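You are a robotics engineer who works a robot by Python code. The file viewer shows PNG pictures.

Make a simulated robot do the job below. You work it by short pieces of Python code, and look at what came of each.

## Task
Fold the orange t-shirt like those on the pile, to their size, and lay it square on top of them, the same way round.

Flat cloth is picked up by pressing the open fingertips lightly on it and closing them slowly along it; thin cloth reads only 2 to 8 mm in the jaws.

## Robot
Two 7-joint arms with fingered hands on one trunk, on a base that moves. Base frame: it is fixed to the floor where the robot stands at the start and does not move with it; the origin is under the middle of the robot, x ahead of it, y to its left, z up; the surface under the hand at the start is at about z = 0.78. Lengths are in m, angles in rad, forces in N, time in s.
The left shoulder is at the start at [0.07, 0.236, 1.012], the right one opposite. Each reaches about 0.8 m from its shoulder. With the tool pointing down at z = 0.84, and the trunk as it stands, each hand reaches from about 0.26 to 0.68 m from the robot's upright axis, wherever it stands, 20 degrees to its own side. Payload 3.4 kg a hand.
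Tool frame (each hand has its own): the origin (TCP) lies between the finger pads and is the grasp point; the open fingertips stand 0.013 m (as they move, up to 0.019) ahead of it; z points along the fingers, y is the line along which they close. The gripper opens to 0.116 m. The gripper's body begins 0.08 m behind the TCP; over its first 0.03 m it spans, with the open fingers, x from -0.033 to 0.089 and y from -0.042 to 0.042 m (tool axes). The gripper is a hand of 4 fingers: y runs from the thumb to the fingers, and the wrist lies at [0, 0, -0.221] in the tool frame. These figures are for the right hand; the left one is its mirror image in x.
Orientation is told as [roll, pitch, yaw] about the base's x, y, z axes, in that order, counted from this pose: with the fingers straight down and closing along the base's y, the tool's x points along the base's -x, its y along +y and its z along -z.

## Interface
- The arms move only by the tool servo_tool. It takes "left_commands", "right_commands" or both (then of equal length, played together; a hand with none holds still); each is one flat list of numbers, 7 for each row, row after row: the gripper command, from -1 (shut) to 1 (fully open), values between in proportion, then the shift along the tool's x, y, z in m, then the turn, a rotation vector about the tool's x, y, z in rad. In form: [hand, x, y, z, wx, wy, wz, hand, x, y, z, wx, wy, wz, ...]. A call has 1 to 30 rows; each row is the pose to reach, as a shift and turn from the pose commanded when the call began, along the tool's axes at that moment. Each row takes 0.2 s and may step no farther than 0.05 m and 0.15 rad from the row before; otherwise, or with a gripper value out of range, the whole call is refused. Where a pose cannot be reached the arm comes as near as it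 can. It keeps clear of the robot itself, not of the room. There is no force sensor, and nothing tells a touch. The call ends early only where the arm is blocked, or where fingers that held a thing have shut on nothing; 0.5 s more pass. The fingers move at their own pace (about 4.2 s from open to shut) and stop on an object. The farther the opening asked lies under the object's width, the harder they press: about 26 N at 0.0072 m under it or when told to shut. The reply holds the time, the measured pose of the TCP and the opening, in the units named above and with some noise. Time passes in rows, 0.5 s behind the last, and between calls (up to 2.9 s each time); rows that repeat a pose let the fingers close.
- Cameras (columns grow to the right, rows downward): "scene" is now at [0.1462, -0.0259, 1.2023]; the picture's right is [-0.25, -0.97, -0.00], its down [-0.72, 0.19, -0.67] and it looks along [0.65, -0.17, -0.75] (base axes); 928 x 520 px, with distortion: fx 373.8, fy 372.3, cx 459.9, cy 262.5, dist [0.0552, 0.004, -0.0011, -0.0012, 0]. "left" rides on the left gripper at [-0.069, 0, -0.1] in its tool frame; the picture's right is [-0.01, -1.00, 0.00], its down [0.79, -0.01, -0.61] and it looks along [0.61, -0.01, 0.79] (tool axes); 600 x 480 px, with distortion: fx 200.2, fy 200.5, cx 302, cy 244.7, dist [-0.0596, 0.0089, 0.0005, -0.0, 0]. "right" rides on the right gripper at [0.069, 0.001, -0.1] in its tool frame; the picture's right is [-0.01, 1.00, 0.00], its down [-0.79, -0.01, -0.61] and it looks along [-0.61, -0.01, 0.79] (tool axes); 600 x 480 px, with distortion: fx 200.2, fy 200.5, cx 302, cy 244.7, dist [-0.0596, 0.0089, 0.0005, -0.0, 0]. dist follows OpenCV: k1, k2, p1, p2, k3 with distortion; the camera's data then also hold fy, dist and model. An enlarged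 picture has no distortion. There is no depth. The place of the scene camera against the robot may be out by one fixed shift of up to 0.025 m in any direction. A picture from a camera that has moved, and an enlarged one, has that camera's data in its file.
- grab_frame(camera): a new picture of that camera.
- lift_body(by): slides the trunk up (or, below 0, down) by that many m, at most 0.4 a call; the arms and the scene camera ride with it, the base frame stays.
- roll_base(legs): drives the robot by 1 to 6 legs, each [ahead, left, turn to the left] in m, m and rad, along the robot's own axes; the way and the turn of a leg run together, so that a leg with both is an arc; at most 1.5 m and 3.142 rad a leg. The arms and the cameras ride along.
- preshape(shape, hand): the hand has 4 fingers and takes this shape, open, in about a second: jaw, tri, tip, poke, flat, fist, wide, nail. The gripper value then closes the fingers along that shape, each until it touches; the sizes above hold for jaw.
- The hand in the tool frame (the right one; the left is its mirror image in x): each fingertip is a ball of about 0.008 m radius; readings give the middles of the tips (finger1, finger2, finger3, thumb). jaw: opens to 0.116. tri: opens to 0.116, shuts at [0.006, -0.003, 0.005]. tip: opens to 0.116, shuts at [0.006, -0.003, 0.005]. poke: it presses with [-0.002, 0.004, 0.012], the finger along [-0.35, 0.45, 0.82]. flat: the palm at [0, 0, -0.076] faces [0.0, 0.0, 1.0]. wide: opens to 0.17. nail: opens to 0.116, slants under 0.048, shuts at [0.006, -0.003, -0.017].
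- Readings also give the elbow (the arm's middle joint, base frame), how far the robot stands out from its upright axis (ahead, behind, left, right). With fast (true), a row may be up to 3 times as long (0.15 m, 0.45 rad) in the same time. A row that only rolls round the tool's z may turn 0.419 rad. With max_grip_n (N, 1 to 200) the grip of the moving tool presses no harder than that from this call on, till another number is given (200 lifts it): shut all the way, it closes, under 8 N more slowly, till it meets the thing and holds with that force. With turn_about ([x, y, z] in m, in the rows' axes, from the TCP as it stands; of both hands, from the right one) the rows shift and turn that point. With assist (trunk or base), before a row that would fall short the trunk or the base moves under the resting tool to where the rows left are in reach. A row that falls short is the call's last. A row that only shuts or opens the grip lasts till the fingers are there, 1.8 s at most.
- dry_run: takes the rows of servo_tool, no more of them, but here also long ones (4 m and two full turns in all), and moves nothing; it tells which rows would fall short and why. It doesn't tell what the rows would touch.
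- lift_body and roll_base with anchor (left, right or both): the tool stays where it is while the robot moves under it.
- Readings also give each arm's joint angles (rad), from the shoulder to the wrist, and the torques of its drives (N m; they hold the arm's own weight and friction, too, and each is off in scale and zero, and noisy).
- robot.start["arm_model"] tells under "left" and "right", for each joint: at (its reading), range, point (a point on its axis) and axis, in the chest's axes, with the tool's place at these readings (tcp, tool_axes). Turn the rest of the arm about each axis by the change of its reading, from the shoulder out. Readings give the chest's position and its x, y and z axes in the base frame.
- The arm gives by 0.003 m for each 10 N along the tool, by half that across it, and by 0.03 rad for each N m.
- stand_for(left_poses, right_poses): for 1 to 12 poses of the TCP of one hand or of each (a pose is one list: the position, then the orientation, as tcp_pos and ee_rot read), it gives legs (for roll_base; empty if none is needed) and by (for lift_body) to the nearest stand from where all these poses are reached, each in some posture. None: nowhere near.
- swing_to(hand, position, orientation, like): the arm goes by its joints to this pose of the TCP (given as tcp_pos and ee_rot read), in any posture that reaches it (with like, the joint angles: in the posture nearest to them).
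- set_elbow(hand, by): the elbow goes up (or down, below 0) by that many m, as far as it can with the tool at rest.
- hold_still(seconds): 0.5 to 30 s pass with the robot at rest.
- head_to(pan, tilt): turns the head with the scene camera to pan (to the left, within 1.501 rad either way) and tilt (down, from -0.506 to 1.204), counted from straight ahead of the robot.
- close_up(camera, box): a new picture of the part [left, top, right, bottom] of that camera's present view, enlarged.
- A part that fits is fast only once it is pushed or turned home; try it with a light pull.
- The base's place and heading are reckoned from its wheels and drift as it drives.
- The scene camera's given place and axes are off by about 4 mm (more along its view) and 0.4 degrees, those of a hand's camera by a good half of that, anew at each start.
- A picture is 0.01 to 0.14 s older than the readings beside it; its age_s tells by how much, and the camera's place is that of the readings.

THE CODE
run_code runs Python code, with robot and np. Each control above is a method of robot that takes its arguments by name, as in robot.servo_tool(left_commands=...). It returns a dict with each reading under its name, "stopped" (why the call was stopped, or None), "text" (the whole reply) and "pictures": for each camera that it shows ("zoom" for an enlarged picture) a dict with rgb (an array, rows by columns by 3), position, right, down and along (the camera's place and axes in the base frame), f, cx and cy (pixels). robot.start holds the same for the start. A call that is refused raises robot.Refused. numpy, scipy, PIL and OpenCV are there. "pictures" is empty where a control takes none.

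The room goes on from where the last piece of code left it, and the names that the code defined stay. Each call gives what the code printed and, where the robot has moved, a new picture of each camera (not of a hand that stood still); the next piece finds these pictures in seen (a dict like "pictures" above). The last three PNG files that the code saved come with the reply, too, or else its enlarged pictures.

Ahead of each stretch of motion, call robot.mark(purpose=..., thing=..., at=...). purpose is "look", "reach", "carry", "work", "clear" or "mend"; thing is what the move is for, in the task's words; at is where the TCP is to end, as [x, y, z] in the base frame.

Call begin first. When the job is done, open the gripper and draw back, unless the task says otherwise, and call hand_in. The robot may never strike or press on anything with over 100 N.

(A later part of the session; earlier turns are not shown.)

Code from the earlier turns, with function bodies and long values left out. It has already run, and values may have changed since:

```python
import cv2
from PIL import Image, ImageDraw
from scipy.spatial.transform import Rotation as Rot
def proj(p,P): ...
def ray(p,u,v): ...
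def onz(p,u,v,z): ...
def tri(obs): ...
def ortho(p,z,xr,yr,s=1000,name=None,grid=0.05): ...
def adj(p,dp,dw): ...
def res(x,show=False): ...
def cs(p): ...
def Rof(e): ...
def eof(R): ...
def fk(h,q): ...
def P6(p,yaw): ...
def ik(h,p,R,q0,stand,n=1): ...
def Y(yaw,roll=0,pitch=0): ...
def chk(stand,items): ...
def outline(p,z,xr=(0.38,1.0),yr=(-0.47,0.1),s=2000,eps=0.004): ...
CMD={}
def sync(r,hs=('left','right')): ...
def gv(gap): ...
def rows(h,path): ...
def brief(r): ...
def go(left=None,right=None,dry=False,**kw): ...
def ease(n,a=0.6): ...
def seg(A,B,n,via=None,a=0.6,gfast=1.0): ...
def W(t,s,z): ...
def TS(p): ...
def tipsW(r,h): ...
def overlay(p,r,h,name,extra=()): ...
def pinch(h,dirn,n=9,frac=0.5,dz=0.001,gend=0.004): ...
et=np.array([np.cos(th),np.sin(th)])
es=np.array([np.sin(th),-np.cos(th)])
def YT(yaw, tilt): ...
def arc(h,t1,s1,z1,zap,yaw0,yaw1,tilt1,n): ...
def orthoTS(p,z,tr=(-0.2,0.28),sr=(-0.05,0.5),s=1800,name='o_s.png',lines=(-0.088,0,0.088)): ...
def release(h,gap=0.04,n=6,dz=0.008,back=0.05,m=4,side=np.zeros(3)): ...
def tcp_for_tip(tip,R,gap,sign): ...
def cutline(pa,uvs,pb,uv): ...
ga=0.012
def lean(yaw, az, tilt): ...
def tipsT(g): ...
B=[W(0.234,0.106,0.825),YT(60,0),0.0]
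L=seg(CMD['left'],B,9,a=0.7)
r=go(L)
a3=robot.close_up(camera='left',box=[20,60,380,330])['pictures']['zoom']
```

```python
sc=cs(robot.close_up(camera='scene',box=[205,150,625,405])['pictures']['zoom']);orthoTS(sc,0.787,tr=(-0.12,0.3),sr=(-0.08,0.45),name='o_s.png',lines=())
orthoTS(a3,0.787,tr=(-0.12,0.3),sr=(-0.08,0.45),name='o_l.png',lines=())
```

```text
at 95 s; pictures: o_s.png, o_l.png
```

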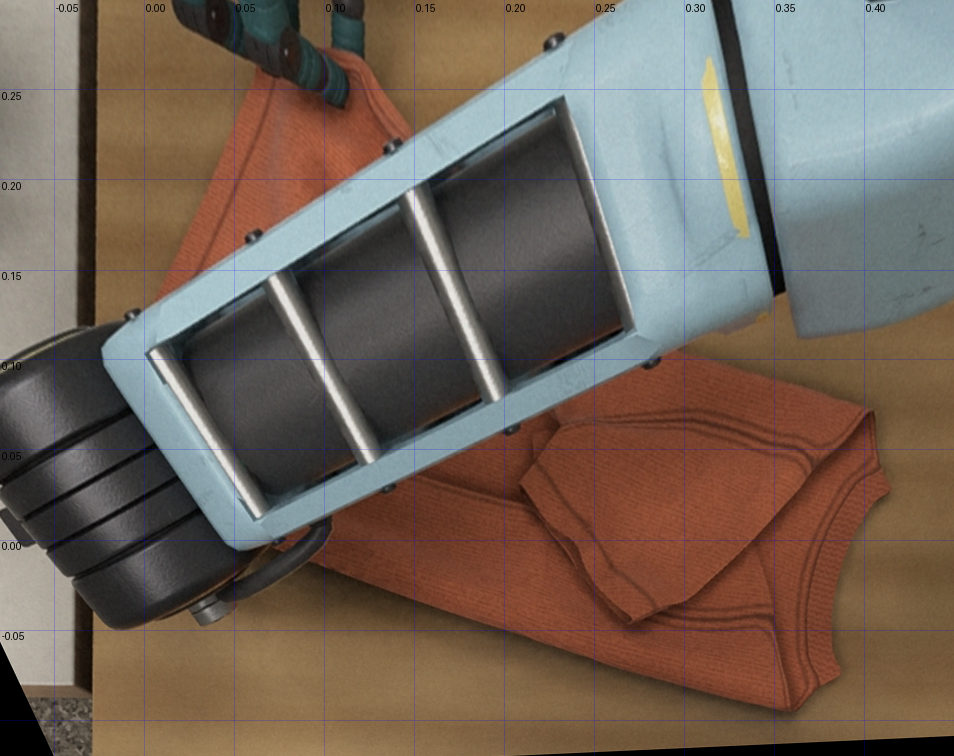

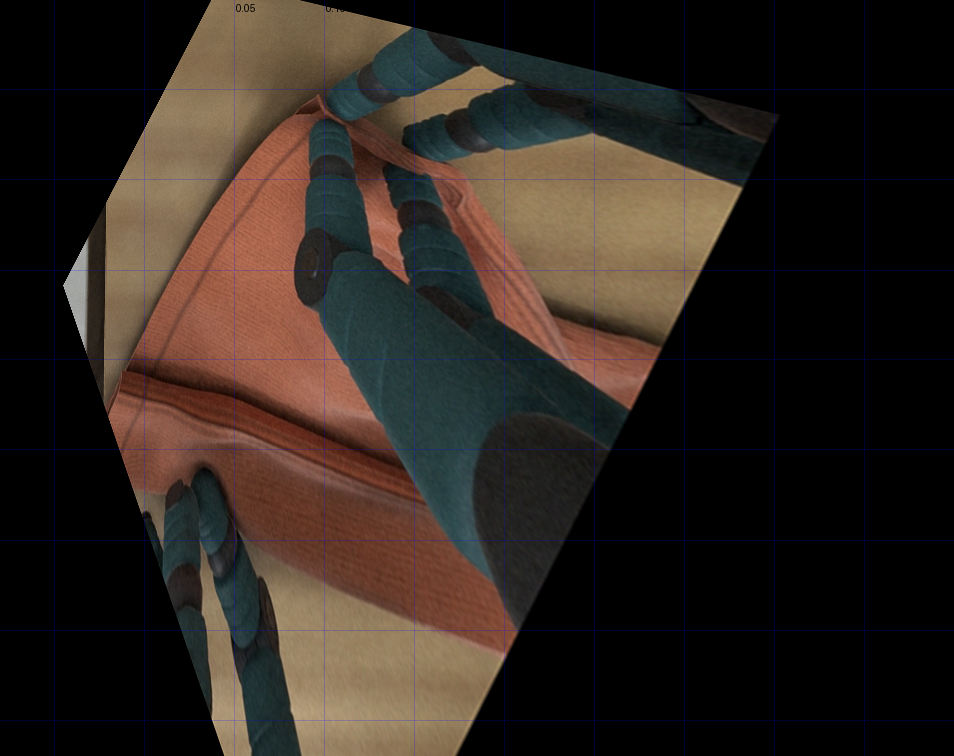

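```python
piv=W(0.02,0.33,0)
def rotp(P,deg):
    Rz=Rot.from_euler('z',deg,degrees=True).as_matrix()
    return [piv+Rz@(P[0]-piv),Rz@P[1],P[2]]
Lap=[W(0.178,0.078,0.843),YT(65,-5),0.0]
N=14;Ls=seg(CMD['left'],Lap,N,via=W(0.205,0.092,0.843),a=0.6);Rp=[CMD['right'][0]+[0,0,0.0025],CMD['right'][1],ga]
L=[CMD['left']];R_=[Rp]
for i,u in enumerate(ease(N,0.6)):
    L.append(rotp(Ls[i],13*u));q=rotp(Rp,13*u);R_.append(q)
up=[R_[-1][0]+[-0.005,-0.012,0.04],R_[-1][1],ga]
home=[np.array([0.60,-0.43,0.88]),Y(0),0.045]
R2=seg(R_[-1],up,3,a=0.3)
print(go(L,R_+R2,dry=True)['text'].split('\n')[0])
print(TS(L[-1][0]),TS(R_[-1][0]))
```

```text
every row is in reach
[0.1172628  0.04891648] [-0.04240464  0.01756903]
at 95 s; pictures: scene
```

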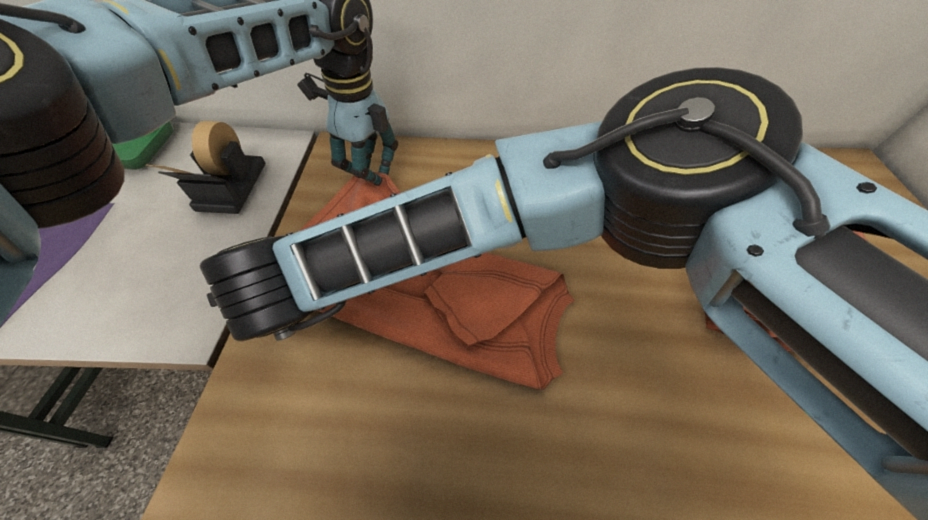

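```python
robot.mark(purpose='mend',thing='orange t-shirt (slide the hem end back into line)',at=[float(x) for x in R_[-1][0]])
r=go(L,R_+R2)
home=[np.array([0.60,-0.37,0.87]),Y(-7),0.045]
R3=seg(CMD['right'],home,22,via=[0.60,-0.15,0.90],a=0.4)
print(go(right=R3,dry=True)['text'].split('\n')[0])
robot.mark(purpose='reach',thing='orange t-shirt (near shoulder)',at=[float(x) for x in home[0]])
r=go(right=R3,max_grip_n=200);brief(r)
sc=cs(robot.close_up(camera='scene',box=[205,170,625,405])['pictures']['zoom']);orthoTS(sc,0.787,tr=(-0.15,0.25),sr=(-0.08,0.45),name='o_s.png',lines=())
a3=robot.close_up(camera='left',box=[120,100,380,310])['pictures']['zoom'];Image.fromarray(a3['rgb']).save('a.png')
```

```text
right hand would fall short: row 17, 18, 19, 20, 21, 22 (row 17: joint 6, 7 at its end (1 is at the shoulder); short by 0.02 m and 0.122 rad; the last pose is in reach with the trunk moved by -0.1 m; with assist the robot looks for a place from which the rows are in reach)
t 103.2 stopped None
  left tcp [0.82, -0.0011, 0.8429] d [-0.0002 -0.     -0.0001] rot [-4.8 -0.2 77.8] gap 0.0022
    tips [[-0.0188, 0.0081, 0.0051], [0.0191, 0.0063, 0.0042], [0.0191, -0.0073, 0.0044], [-0.0192, -0.0079, 0.003]]
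    q [1.888, 0.831, -1.993, 1.759, -1.449, 1.288, 0.66] tau [9.63, -1.41, 6.08, -1.14, -0.06, -0.17, -0.02] el [0.583, 0.208, 1.125]
  right tcp [0.6044, -0.269, 0.8786] d [0.0044 0.101  0.0086] rot [ -4.6 -10.7  24.4] gap 0.0364
    tips [[0.0194, 0.0274, 0.0048], [-0.0192, 0.0267, 0.0049], [-0.0187, -0.0273, 0.0043], [0.018, -0.0261, 0.0046]]
    q [1.19, 0.457, -1.213, 2.471, -1.862, 2.009, 3.011] tau [10.97, -0.5, 6.19, 0.43, -0.2, 0.03, 0.04] el [0.633, -0.545, 0.987]
  base [0.3161, -0.2153, 0.01] [0.3215, -0.2131, 1.0728]
at 103 s; pictures: scene, right, left, o_s.png, a.png
```

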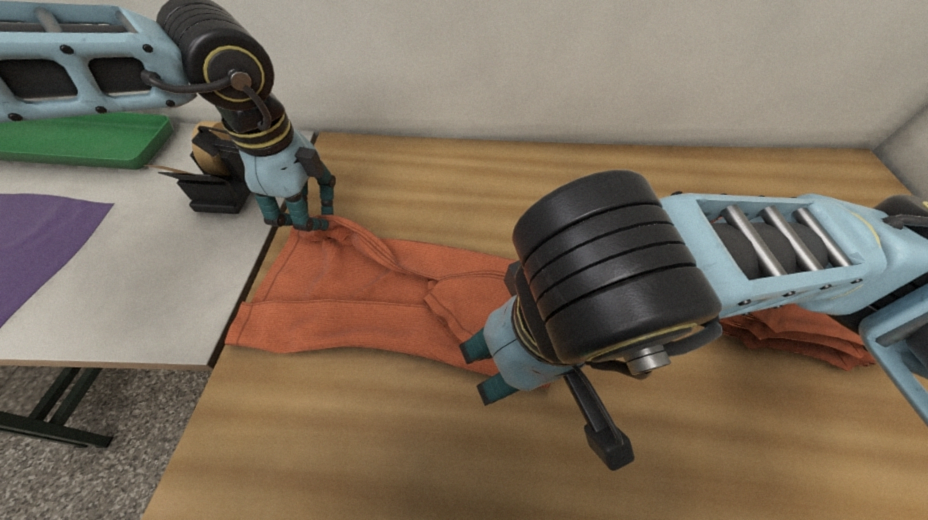

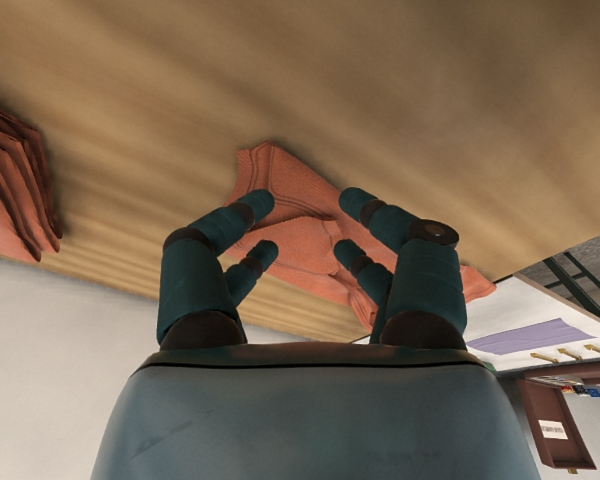

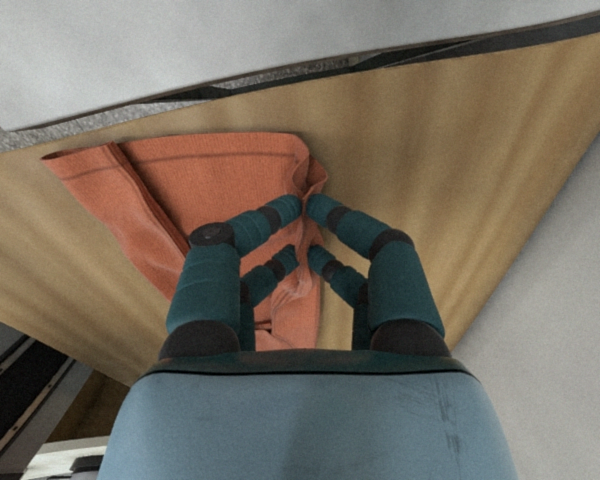

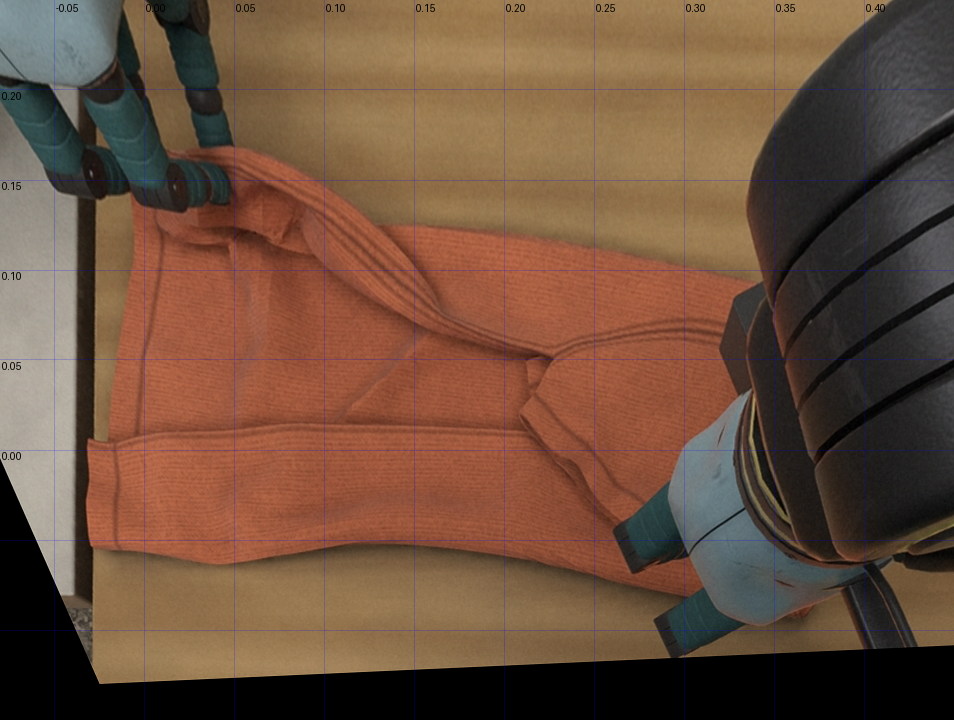

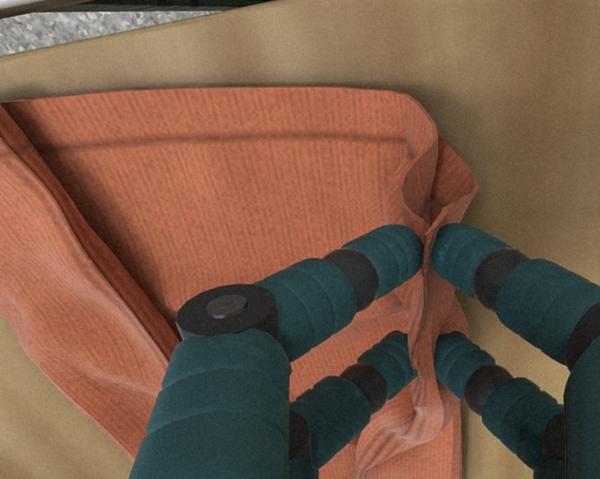

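```python
sync(r,('right',));CMD['right'][2]=0.0364
def run(left=None,right=None,**kw):
    d=go(left,right,dry=True);t=d['text']
    if 'fall short' in t or 'every row' not in t:
        print('NOT RUN:',t);return None
    return go(left,right,**kw)
B=[W(0.072,0.025,0.802),YT(84,-38),0.0]
L=seg(CMD['left'],B,12,via=W(0.078,0.030,0.842),a=0.6)
robot.mark(purpose='work',thing='orange t-shirt (lay the far flap in)',at=[float(x) for x in B[0]])
r=run(L) or r;brief(r)
sc=cs(robot.close_up(camera='scene',box=[205,170,625,405])['pictures']['zoom']);orthoTS(sc,0.787,tr=(-0.15,0.25),sr=(-0.08,0.45),name='o_s.png',lines=())
a3=robot.close_up(camera='left',box=[220,100,400,290])['pictures']['zoom'];Image.fromarray(a3['rgb']).save('a.png')
```

```text
t 106.0 stopped None
  left tcp [0.7751, 0.0244, 0.8021] d [-0.0007 -0.      0.0001] rot [-38.    0.1  83.9] gap 0.0022
    tips [[-0.0188, 0.0081, 0.0051], [0.0191, 0.0063, 0.0042], [0.0191, -0.0073, 0.0044], [-0.0185, -0.009, 0.0049]]
    q [1.763, 1.307, -2.15, 2.384, -2.501, 0.976, 1.293] tau [5.38, -0.5, 5.25, 0.83, -0.55, -0.29, 0.07] el [0.481, 0.281, 1.075]
  right tcp [0.6045, -0.2688, 0.8786] d [0.0001 0.0002 0.    ] rot [ -4.7 -10.7  24.4] gap 0.0364
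    tips [[0.0194, 0.0274, 0.0048], [-0.0192, 0.0267, 0.0049], [-0.0187, -0.0273, 0.0043], [0.018, -0.0261, 0.0046]]
    q [1.19, 0.456, -1.215, 2.468, -1.862, 2.011, 3.011] tau [11.85, -0.37, 6.02, 0.92, -0.14, 0.06, 0.0] el [0.633, -0.544, 0.987]
  base [0.3161, -0.2153, 0.01] [0.321, -0.213, 1.0728]
at 106 s; pictures: scene, left, o_s.png, a.png
```

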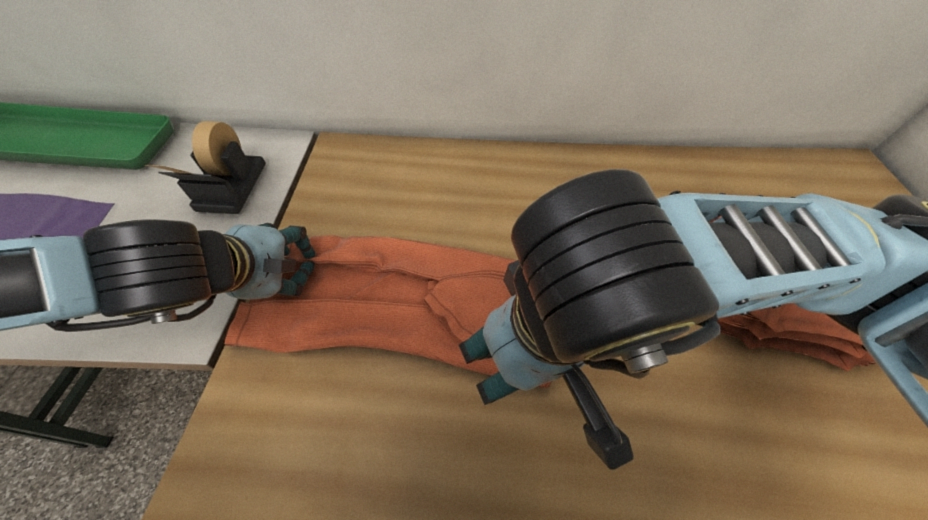

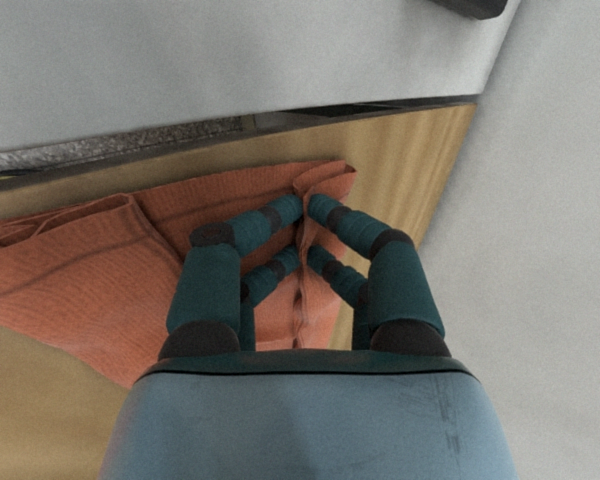

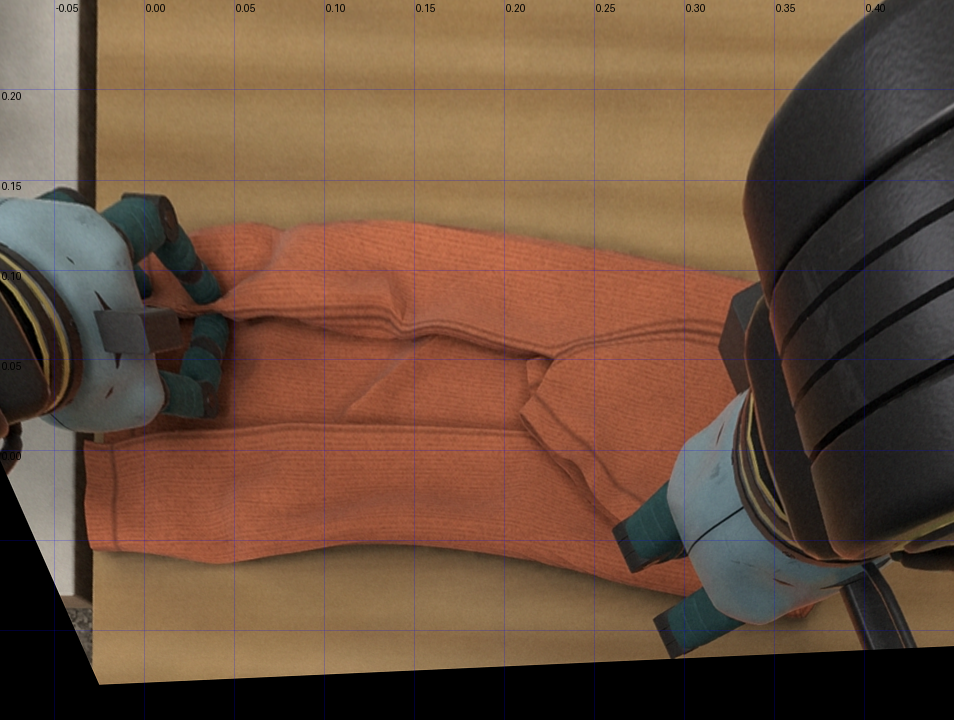

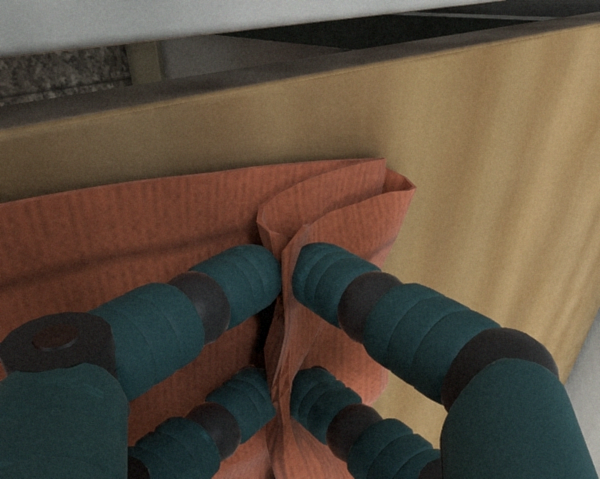

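```python
B=[W(0.060,0.024,0.801),YT(85,-35),0.0]
L=seg(CMD['left'],B,3,a=0.4)
robot.mark(purpose='work',thing='orange t-shirt (lay the far flap in)',at=[float(x) for x in B[0]])
r=run(L) or r
p,R,_=CMD['left'];e3=np.r_[et,0]
L=[[p+[0,0,0.002*i]-e3*0.0012*i,R,0.028] for i in range(1,6)]
L+=seg(L[-1],[L[-1][0]+[0,0,0.05]-e3*0.012,YT(80,-15),0.04],5,via=L[-1][0]+[0,0,0.022]-e3*0.014,a=0.5)
robot.mark(purpose='clear',thing='orange t-shirt',at=[float(x) for x in L[-1][0]])
r=run(L) or r;brief(r)
sc=cs(robot.close_up(camera='scene',box=[205,170,625,405])['pictures']['zoom']);orthoTS(sc,0.787,tr=(-0.15,0.25),sr=(-0.08,0.45),name='o_s.png',lines=())
a3=robot.close_up(camera='left',box=[200,110,450,310])['pictures']['zoom'];Image.fromarray(a3['rgb']).save('a.png')
```

```text
t 109.6 stopped None
  left tcp [0.7456, 0.0267, 0.8613] d [-0.0003  0.0002  0.0003] rot [-15.   -0.1  80. ] gap 0.0399
    tips [[-0.0182, 0.0285, 0.0049], [0.019, 0.0274, 0.0046], [0.0194, -0.0283, 0.0043], [-0.0191, -0.0281, 0.0042]]
    q [1.953, 1.232, -1.967, 2.258, -1.696, 1.29, 0.853] tau [6.44, -2.44, 5.82, -1.15, -0.15, -0.14, -0.05] el [0.497, 0.273, 1.106]
  right tcp [0.6046, -0.2689, 0.8786] d [0.0002 0.0001 0.    ] rot [ -4.7 -10.7  24.4] gap 0.0364
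    tips [[0.0194, 0.0274, 0.0048], [-0.0192, 0.0267, 0.0049], [-0.0187, -0.0273, 0.0043], [0.018, -0.0261, 0.0046]]
    q [1.19, 0.456, -1.215, 2.468, -1.862, 2.011, 3.011] tau [11.49, -0.38, 6.13, 1.1, -0.14, 0.01, 0.03] el [0.634, -0.544, 0.987]
  base [0.3161, -0.2153, 0.012] [0.3211, -0.213, 1.0727]
at 110 s; pictures: scene, left, o_s.png, a.png
```

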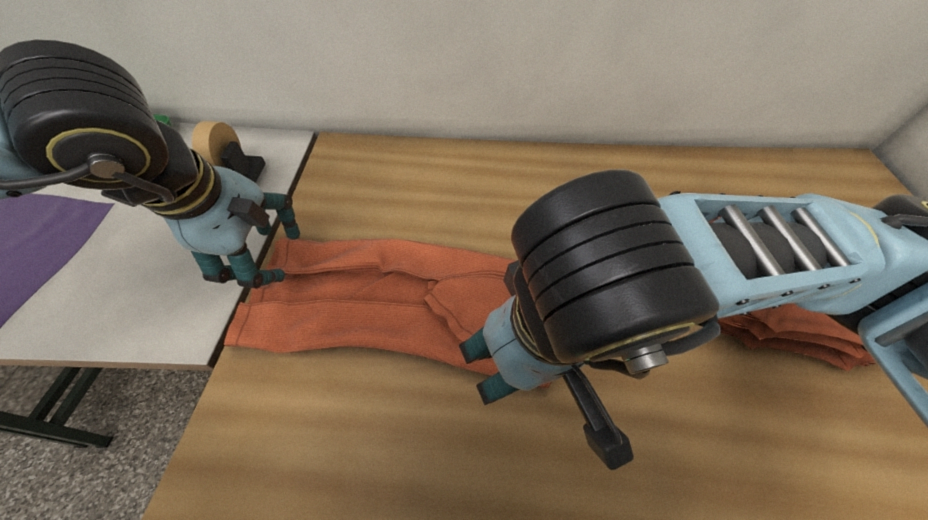

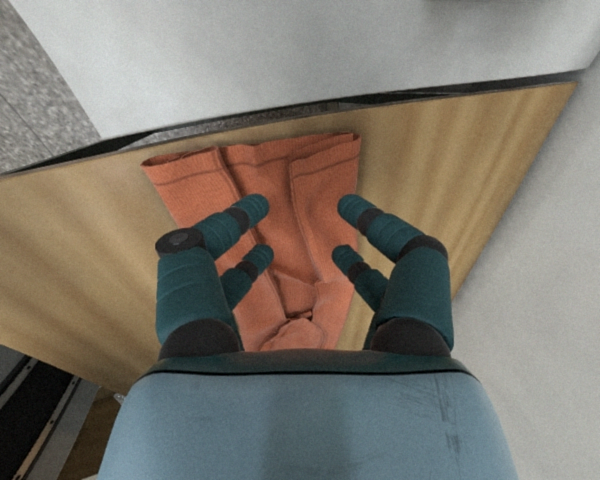

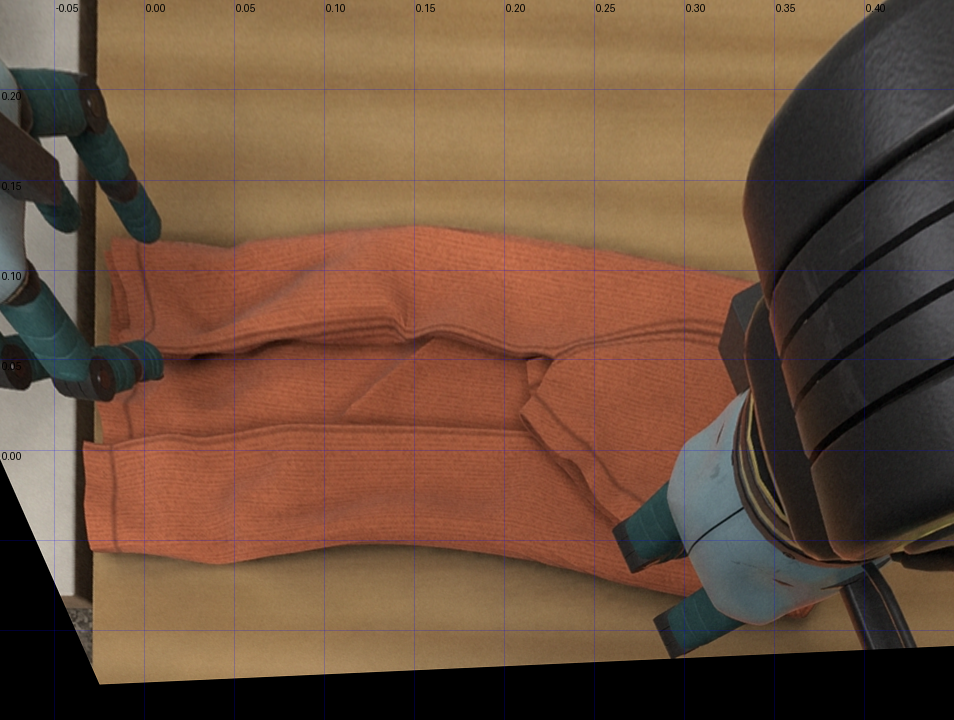

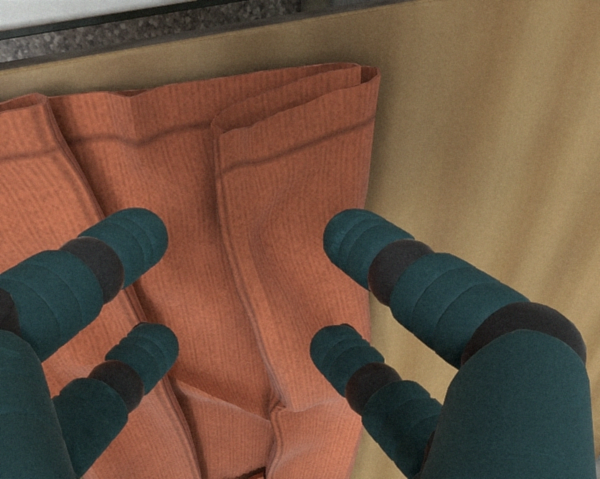

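```python
Cc=W(-0.0115,0.382,0)[:2];ea=0.967*et+0.255*es;eo=-0.255*et+0.967*es
print(Cc,ea,np.degrees(np.arctan2(ea[1],ea[0])))
def CW(a,o,z): return np.r_[Cc+a*ea+o*eo,z]
ya=np.degrees(np.arctan2(ea[1],ea[0]))
st=(0.3215,-0.213,0.5,0.061)
for h,p,R in [('right',CW(-0.068,-0.03,0.875),lean(180+ya,180+ya,6)),('left',CW(0.068,-0.03,0.85),lean(ya,ya,4)),
  ('right',[0.648,-0.27,0.98],lean(178,178,6)),('left',[0.785,-0.275,0.98],lean(-2,-2,4)),
  ('right',[0.652,-0.09,0.815],lean(178,100,20)),('left',[0.79,-0.095,0.815],lean(-2,80,20))]:
    q,e,m,el=ik(h,p,R,np.array([2.0,0.4,-2.0,2.0,-1.4,1.2,0.0]),st);print(h,np.round(p,3),round(e,4),round(m,2),q.round(2),el.round(2))
b3=robot.close_up(camera='right',box=[200,120,400,320])['pictures']['zoom']
print([TS(onz(seen['right'] if 'right' in seen else b3,u,v,0.787)).round(3) for u,v in [(269,142),(238,151)]])
```

```text
[ 0.67958393 -0.32935576] [ 0.95725935 -0.28942795] -16.8227239595193
right [ 0.623 -0.281  0.875] 0.0 0.15 [ 1.99  0.57 -1.83  2.37 -1.43  1.35  0.47] [ 0.62 -0.57  1.17]
left [ 0.753 -0.32   0.85 ] 0.0 0.24 [ 1.67 -0.16 -1.71  1.14 -1.36  1.51 -0.6 ] [ 0.65 -0.04  1.1 ]
right [ 0.648 -0.27   0.98 ] 0.0 0.34 [ 2.22  0.58 -1.71  2.17 -1.1   1.46  0.01] [ 0.59 -0.57  1.22]
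left [ 0.785 -0.275  0.98 ] 0.0 0.33 [ 2.02 -0.07 -1.8   1.06 -1.    1.61 -0.53] [ 0.63 -0.02  1.18]
right [ 0.652 -0.09   0.815] 0.0001 0.03 [ 1.49 -0.37 -1.67  1.26 -1.66  1.83  0.11] [ 0.63 -0.32  1.05]
left [ 0.79  -0.095  0.815] 0.0 0.8 [ 1.55  0.79 -1.7   1.71 -1.33  1.21 -0.75] [0.6  0.2  1.06]
[array([-0.091,  0.364]), array([-0.071,  0.388])]
at 110 s; pictures: 186_zoom.png
```

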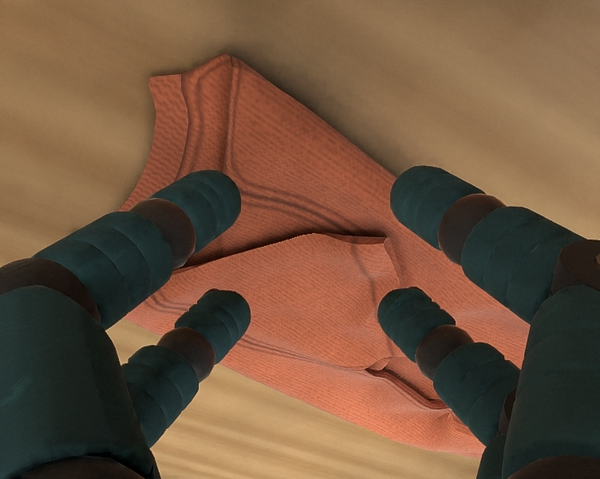

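```python
Rr=lean(180+ya,180+ya,6);pr=CW(-0.070,-0.03,0.865)
robot.mark(purpose='reach',thing='orange t-shirt (near shoulder)',at=[float(x) for x in pr])
r=robot.swing_to(hand='right',position=[float(x) for x in pr],orientation=[float(x) for x in eof(Rr)],like=[2.05,0.5,-1.95,2.35,-1.42,1.25,0.5])
CMD['right']=[pr,Rr,0.0364];brief(r)
Rl=lean(ya,ya,4);pl=CW(0.068,-0.03,0.85)
L=seg(CMD['left'],[pl,Rl,0.04],16,via=[0.81,-0.2,0.875],a=0.5)
print(go(L,dry=True)['text'])
```

```text
t 112.2 stopped None
  left tcp [0.7458, 0.0268, 0.8612] d [-0.0001  0.0003  0.0002] rot [-15.   -0.1  80. ] gap 0.0399
    tips [[-0.0182, 0.0285, 0.0049], [0.019, 0.0274, 0.0046], [0.0194, -0.0283, 0.0043], [-0.0191, -0.0281, 0.0042]]
    q [1.955, 1.232, -1.965, 2.257, -1.695, 1.293, 0.853] tau [6.74, -1.59, 5.54, -0.64, -0.27, -0.16, -0.04] el [0.497, 0.272, 1.105]
  right tcp [0.6215, -0.2798, 0.8651] d [0.0002 0.0006 0.0001] rot [-1.000e-01  5.800e+00  1.632e+02] gap 0.0366
    tips [[0.0194, 0.0274, 0.0048], [-0.0192, 0.0267, 0.0049], [-0.0187, -0.0273, 0.0043], [0.018, -0.0261, 0.0046]]
    q [2.049, 0.536, -1.895, 2.37, -1.421, 1.285, 0.483] tau [12.75, 0.24, 6.28, -1.08, -0.08, -0.05, 0.02] el [0.616, -0.564, 1.178]
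  base [0.3161, -0.2153, 0.01] [0.3211, -0.213, 1.0717]
every row is in reach
left fingertips at the last pose, as now bent (base frame): [[0.779, -0.299, 0.843], [0.743, -0.288, 0.846], [0.727, -0.342, 0.846], [0.763, -0.353, 0.844]]
at 112 s; pictures: scene, right
```

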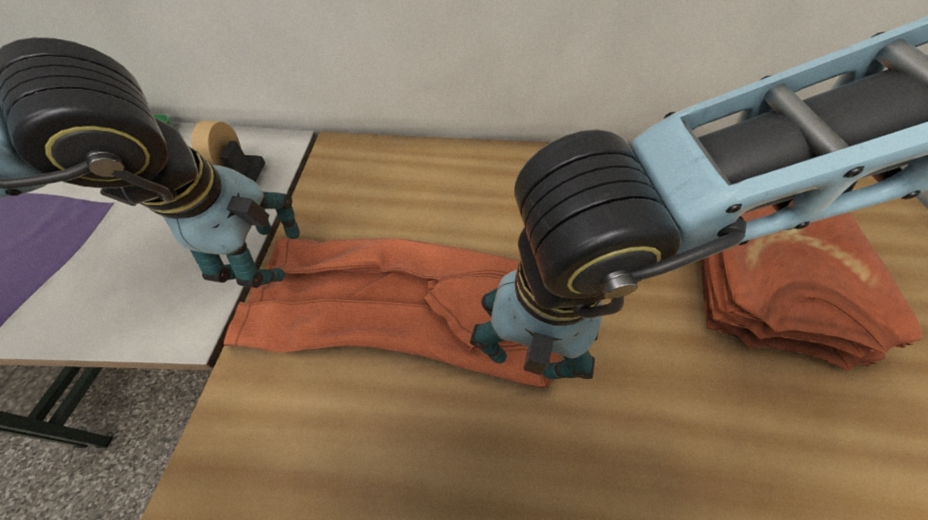

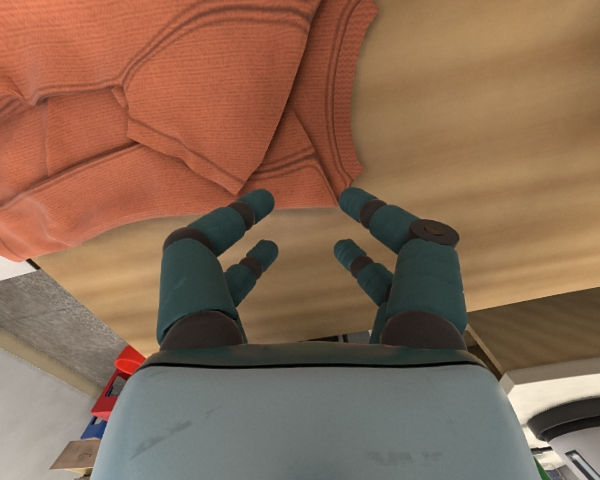

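```python
pl=CW(0.070,-0.03,0.85)
L=seg(CMD['left'],[pl,Rl,0.04],16,via=[0.82,-0.22,0.875],a=0.5)
R_=seg(CMD['right'],[CW(-0.070,-0.03,0.85),Rr,0.04],4)
robot.mark(purpose='reach',thing='orange t-shirt (far shoulder)',at=[float(x) for x in pl])
r=run(L,R_) or r;brief(r)
def orthoC(p,z,name,ar=(-0.13,0.13),orr=(-0.15,0.07),s=3000,pts=()):
    A=np.arange(ar[1],ar[0],-1/s);Oo=np.arange(orr[0],orr[1],1/s);T,S=np.meshgrid(A,Oo,indexing='ij')
    P=np.concatenate([Cc+T[...,None]*ea+S[...,None]*eo,np.full(T.shape+(1,),z)],-1)
    uv=proj(p,P).astype(np.float32);I=Image.fromarray(cv2.remap(p['rgb'],uv[...,0],uv[...,1],cv2.INTER_CUBIC));D=ImageDraw.Draw(I,'RGBA')
    for t in np.arange(-0.12,0.13,0.02):
        y=(ar[1]-t)*s;D.line([(0,y),(I.width,y)],fill=(0,0,255,50));D.text((2,y),'%.2f'%t,fill=(0,0,0,255))
    for q in np.arange(-0.14,0.07,0.02):
        x=(q-orr[0])*s;D.line([(x,0),(x,I.height)],fill=(0,0,255,50));D.text((x+2,2),'%.2f'%q,fill=(0,0,0,255))
    return np.array(I)
Image.fromarray(np.hstack([orthoC(r['pictures']['left'],0.788,None),orthoC(r['pictures']['right'],0.788,None)])).save('a.png')
```

```text
t 116.7 stopped None
  left tcp [0.7548, -0.3221, 0.8496] d [-0.0005 -0.0012 -0.0004] rot [  0.2   4.1 -16.7] gap 0.0399
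    tips [[-0.0182, 0.0285, 0.0049], [0.019, 0.0274, 0.0046], [0.0194, -0.0283, 0.0043], [-0.0191, -0.0281, 0.0042]]
    q [1.696, -0.154, -1.737, 1.148, -1.325, 1.496, -0.592] tau [10.25, 0.81, 5.1, -1.55, 0.06, -0.05, 0.03] el [0.652, -0.046, 1.102]
  right tcp [0.6214, -0.2804, 0.8497] d [ 0.0001 -0.     -0.0003] rot [ -0.2   5.8 163.2] gap 0.0389
    tips [[0.0188, 0.028, 0.0049], [-0.0192, 0.0279, 0.0052], [-0.0197, -0.0274, 0.005], [0.0174, -0.0286, 0.005]]
    q [2.018, 0.517, -1.93, 2.372, -1.478, 1.258, 0.511] tau [11.7, -0.47, 6.55, -0.66, -0.09, -0.04, 0.01] el [0.622, -0.56, 1.173]
  base [0.3161, -0.2153, 0.01] [0.3218, -0.2147, 1.0731]
Traceback (most recent call last):
  File "code69", line 16, in <module>
    Image.fromarray(np.hstack([orthoC(r['pictures']['left'],0.788,None),orthoC(r['pictures']['right'],0.788,None)])).save('a.png')
                                      ~~~~~~~~~~~~~^^^^^^^^
KeyError: 'left'
at 117 s; pictures: scene, right, left
```

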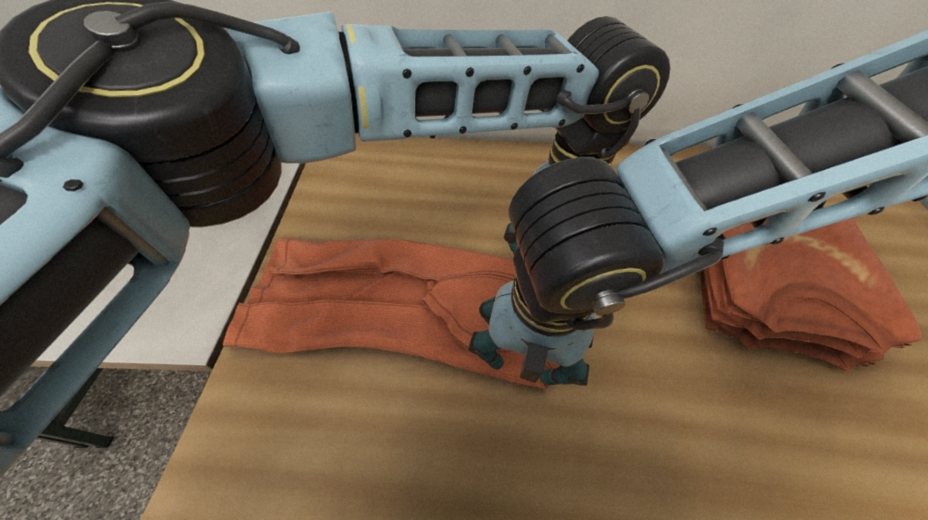

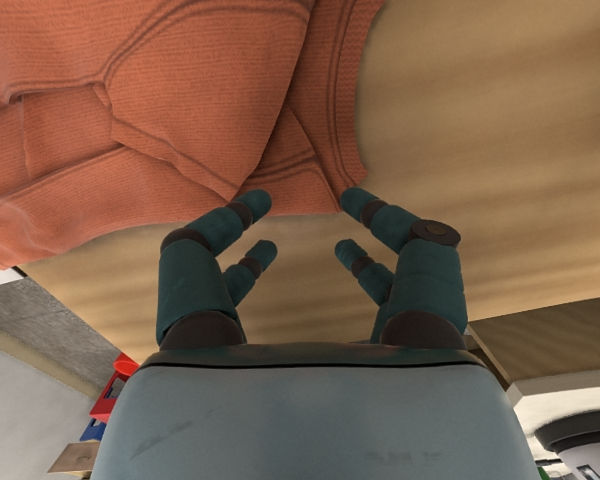

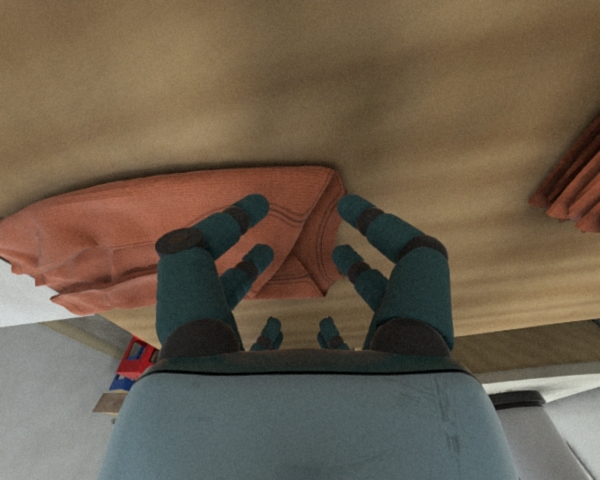

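```python
Image.fromarray(np.hstack([orthoC(seen['left'],0.787,None),orthoC(seen['right'],0.787,None)])).save('a.png')
def CO(p): d=np.array(p)[:2]-Cc; return np.array([d@ea,d@eo])
for h in('left','right'): print(h,[np.r_[CO(x),x[2]].round(4).tolist() for x in tipsW(r,h)])
```

```text
left [[0.0876, -0.0573, 0.8435], [0.0506, -0.0561, 0.8465], [0.0503, -0.0004, 0.8466], [0.0887, -0.0007, 0.844]]
right [[-0.0507, -0.002, 0.8466], [-0.0884, -0.0021, 0.8425], [-0.089, -0.0574, 0.8428], [-0.0521, -0.0586, 0.8466]]
at 117 s; pictures: a.png
```

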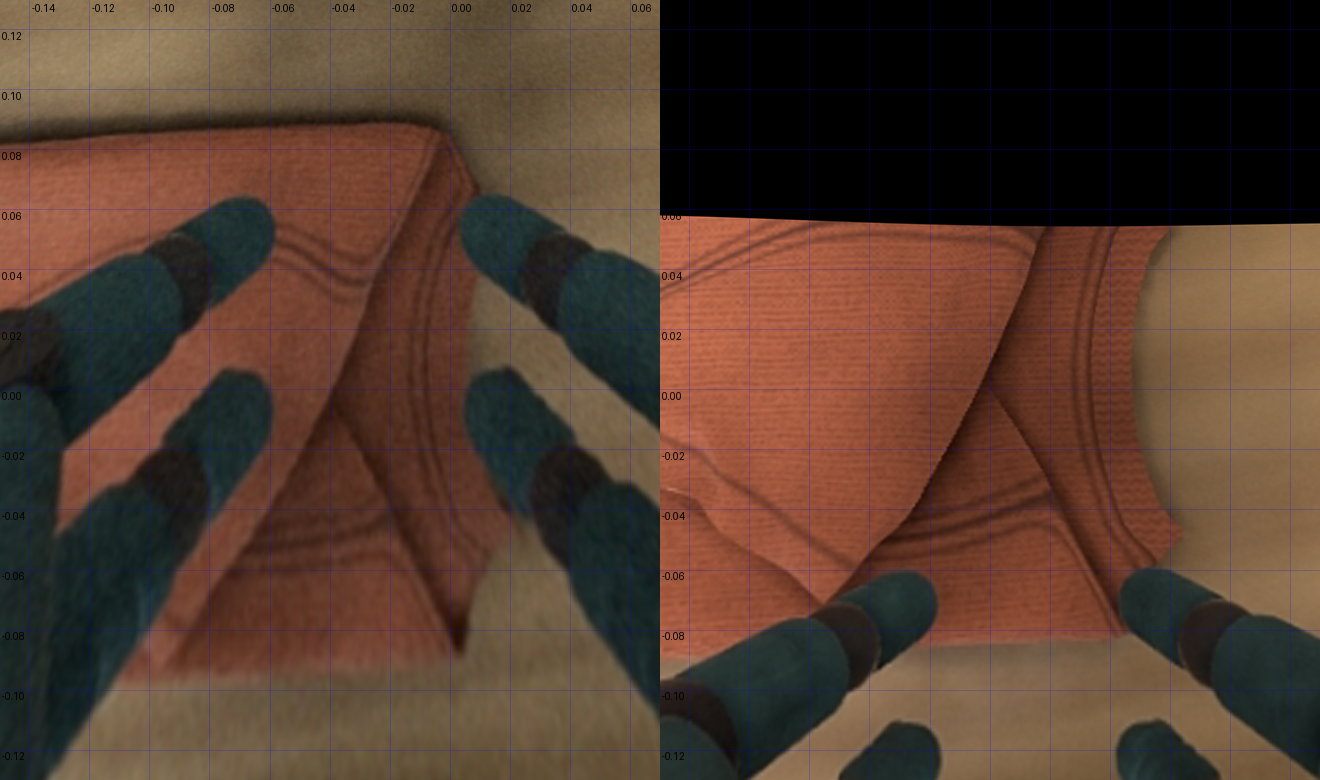

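```python
azo=np.degrees(np.arctan2(eo[1],eo[0]))
g=0.042
PR_=[CW(-0.081,-0.026,0.794),lean(180+ya,azo,2.3),g];PL_=[CW(0.083,-0.028,0.794),lean(ya,azo,2.3),g]
L=seg(CMD['left'],PL_,7,via=PL_[0]+[0,0,0.04],a=0.9);R_=seg(CMD['right'],PR_,7,via=PR_[0]+[0,0,0.04],a=0.9)
robot.mark(purpose='reach',thing='orange t-shirt (both shoulders)',at=[float(x) for x in PR_[0]])
r=run(L,R_) or r;brief(r)
a=robot.close_up(camera='left',box=[225,150,385,300])['pictures']['zoom']
b=robot.close_up(camera='right',box=[225,130,385,280])['pictures']['zoom']
Image.fromarray(np.hstack([a['rgb'],b['rgb']])).save('a.png')
```

```text
t 118.6 stopped None
  left tcp [0.7666, -0.3274, 0.7957] d [-0.0005 -0.0008  0.0017] rot [  2.3   0.1 -17. ] gap 0.0417
    tips [[-0.0196, 0.0289, 0.005], [0.0186, 0.0286, 0.0047], [0.0193, -0.0284, 0.004], [-0.0192, -0.0292, 0.0042]]
    q [1.62, -0.204, -1.829, 1.105, -1.426, 1.386, -0.583] tau [9.0, -0.15, 3.46, -0.83, -0.07, -0.11, 0.06] el [0.65, -0.058, 1.079]
  right tcp [0.6093, -0.281, 0.7959] d [-0.0003  0.      0.0019] rot [ -2.3   0.2 163.1] gap 0.0408
    tips [[0.0188, 0.028, 0.0049], [-0.0192, 0.0279, 0.0052], [-0.0197, -0.0274, 0.005], [0.018, -0.029, 0.005]]
    q [1.881, 0.545, -2.04, 2.363, -1.621, 1.14, 0.501] tau [9.83, -0.78, 4.79, 0.44, 0.02, -0.46, 0.02] el [0.63, -0.568, 1.136]
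  base [0.3162, -0.2153, 0.01] [0.3208, -0.2148, 1.0733]
at 119 s; pictures: scene, right, left, a.png
```

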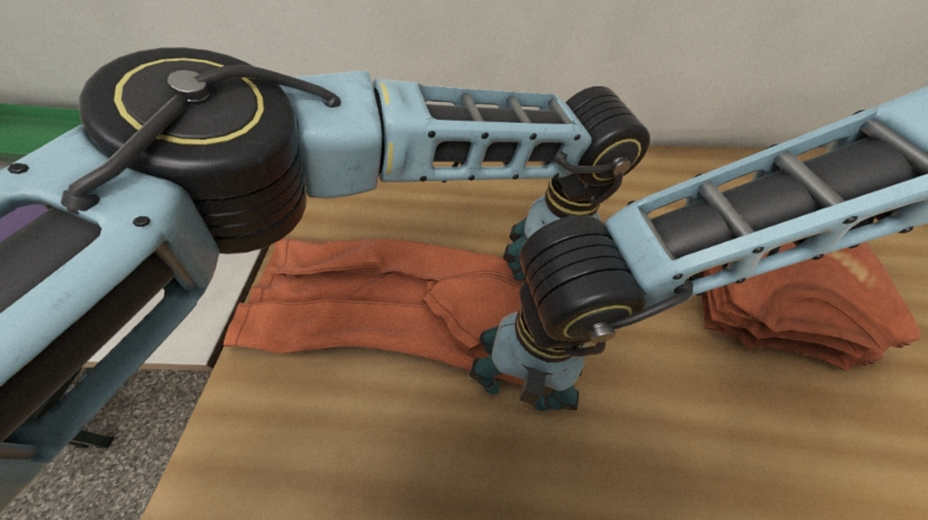

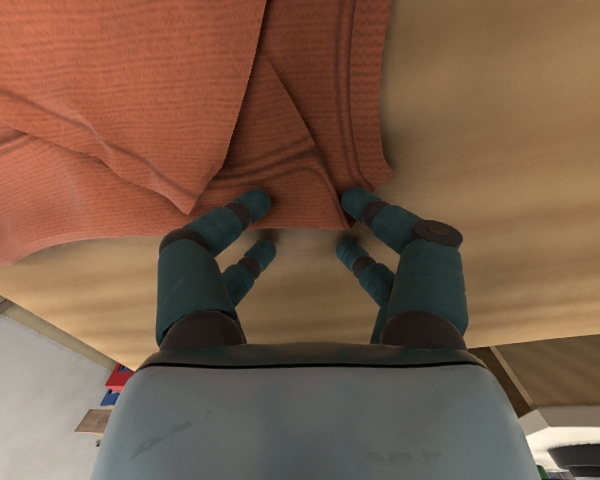

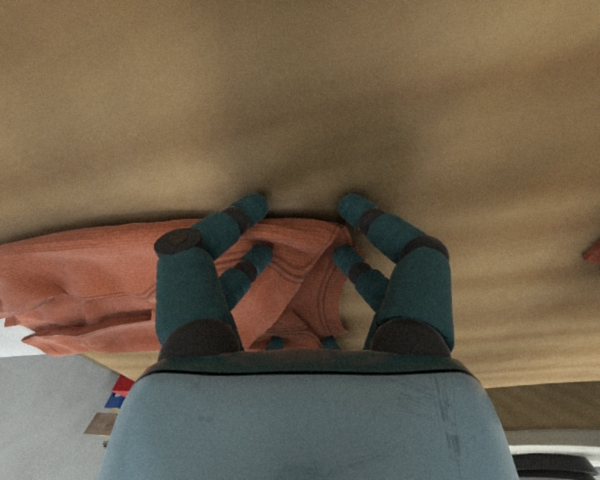

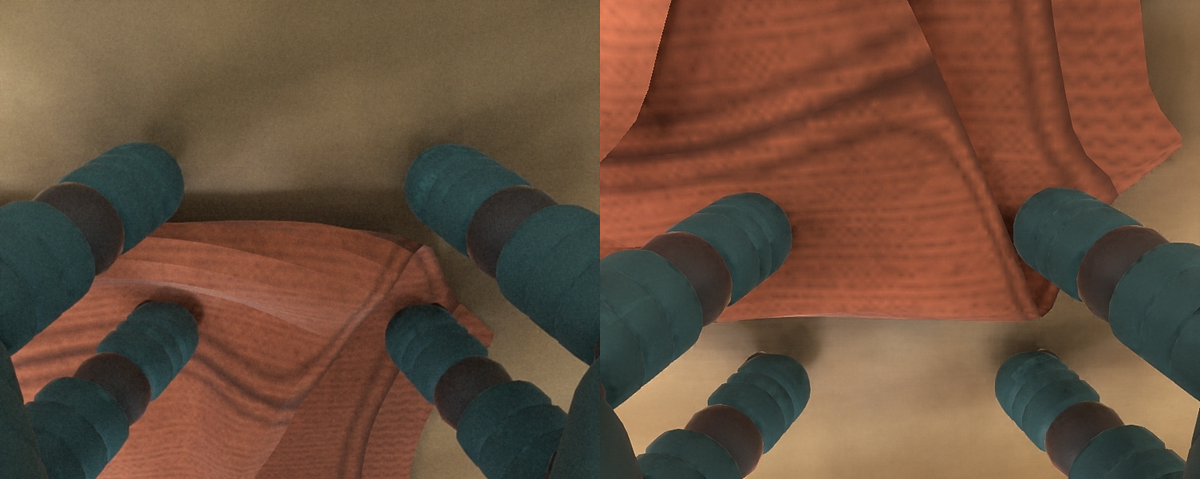

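```python
robot.mark(purpose='work',thing='orange t-shirt (pinch both shoulders)',at=[float(x) for x in PR_[0]])
r=go(pinch('left',eo,n=10,dz=0.0,frac=0.0),pinch('right',eo,n=10,dz=0.0,frac=0.0),max_grip_n=15);brief(r)
a=robot.close_up(camera='left',box=[225,170,385,320])['pictures']['zoom']
b=robot.close_up(camera='right',box=[225,110,385,260])['pictures']['zoom']
Image.fromarray(np.hstack([a['rgb'],b['rgb']])).save('a.png')
```

```text
t 123.8 stopped None
  left tcp [0.7667, -0.3267, 0.7953] d [-0.0004 -0.0001  0.0013] rot [  2.5   0.2 -16.9] gap 0.0
    tips [[-0.0189, 0.0062, 0.0059], [0.0188, 0.0111, 0.0028], [0.0195, -0.008, 0.0033], [-0.019, -0.0038, 0.0053]]
    q [1.62, -0.206, -1.831, 1.107, -1.428, 1.389, -0.581] tau [8.86, 0.0, 4.61, -0.8, -0.04, -0.5, 0.0] el [0.65, -0.059, 1.079]
  right tcp [0.6092, -0.2807, 0.7948] d [-0.0004  0.0003  0.0008] rot [-2.400e+00  1.000e-01  1.631e+02] gap 0.0128
    tips [[0.0194, 0.0084, 0.0015], [-0.0186, 0.005, 0.0011], [-0.0194, -0.0047, 0.0011], [0.0188, -0.0097, 0.0016]]
    q [1.88, 0.546, -2.042, 2.363, -1.625, 1.136, 0.501] tau [12.18, 0.06, 5.99, 0.54, 0.01, -0.2, 0.08] el [0.63, -0.568, 1.136]
  base [0.3161, -0.2153, 0.012] [0.3211, -0.2145, 1.073]
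at 124 s; pictures: scene, right, left, a.png
```

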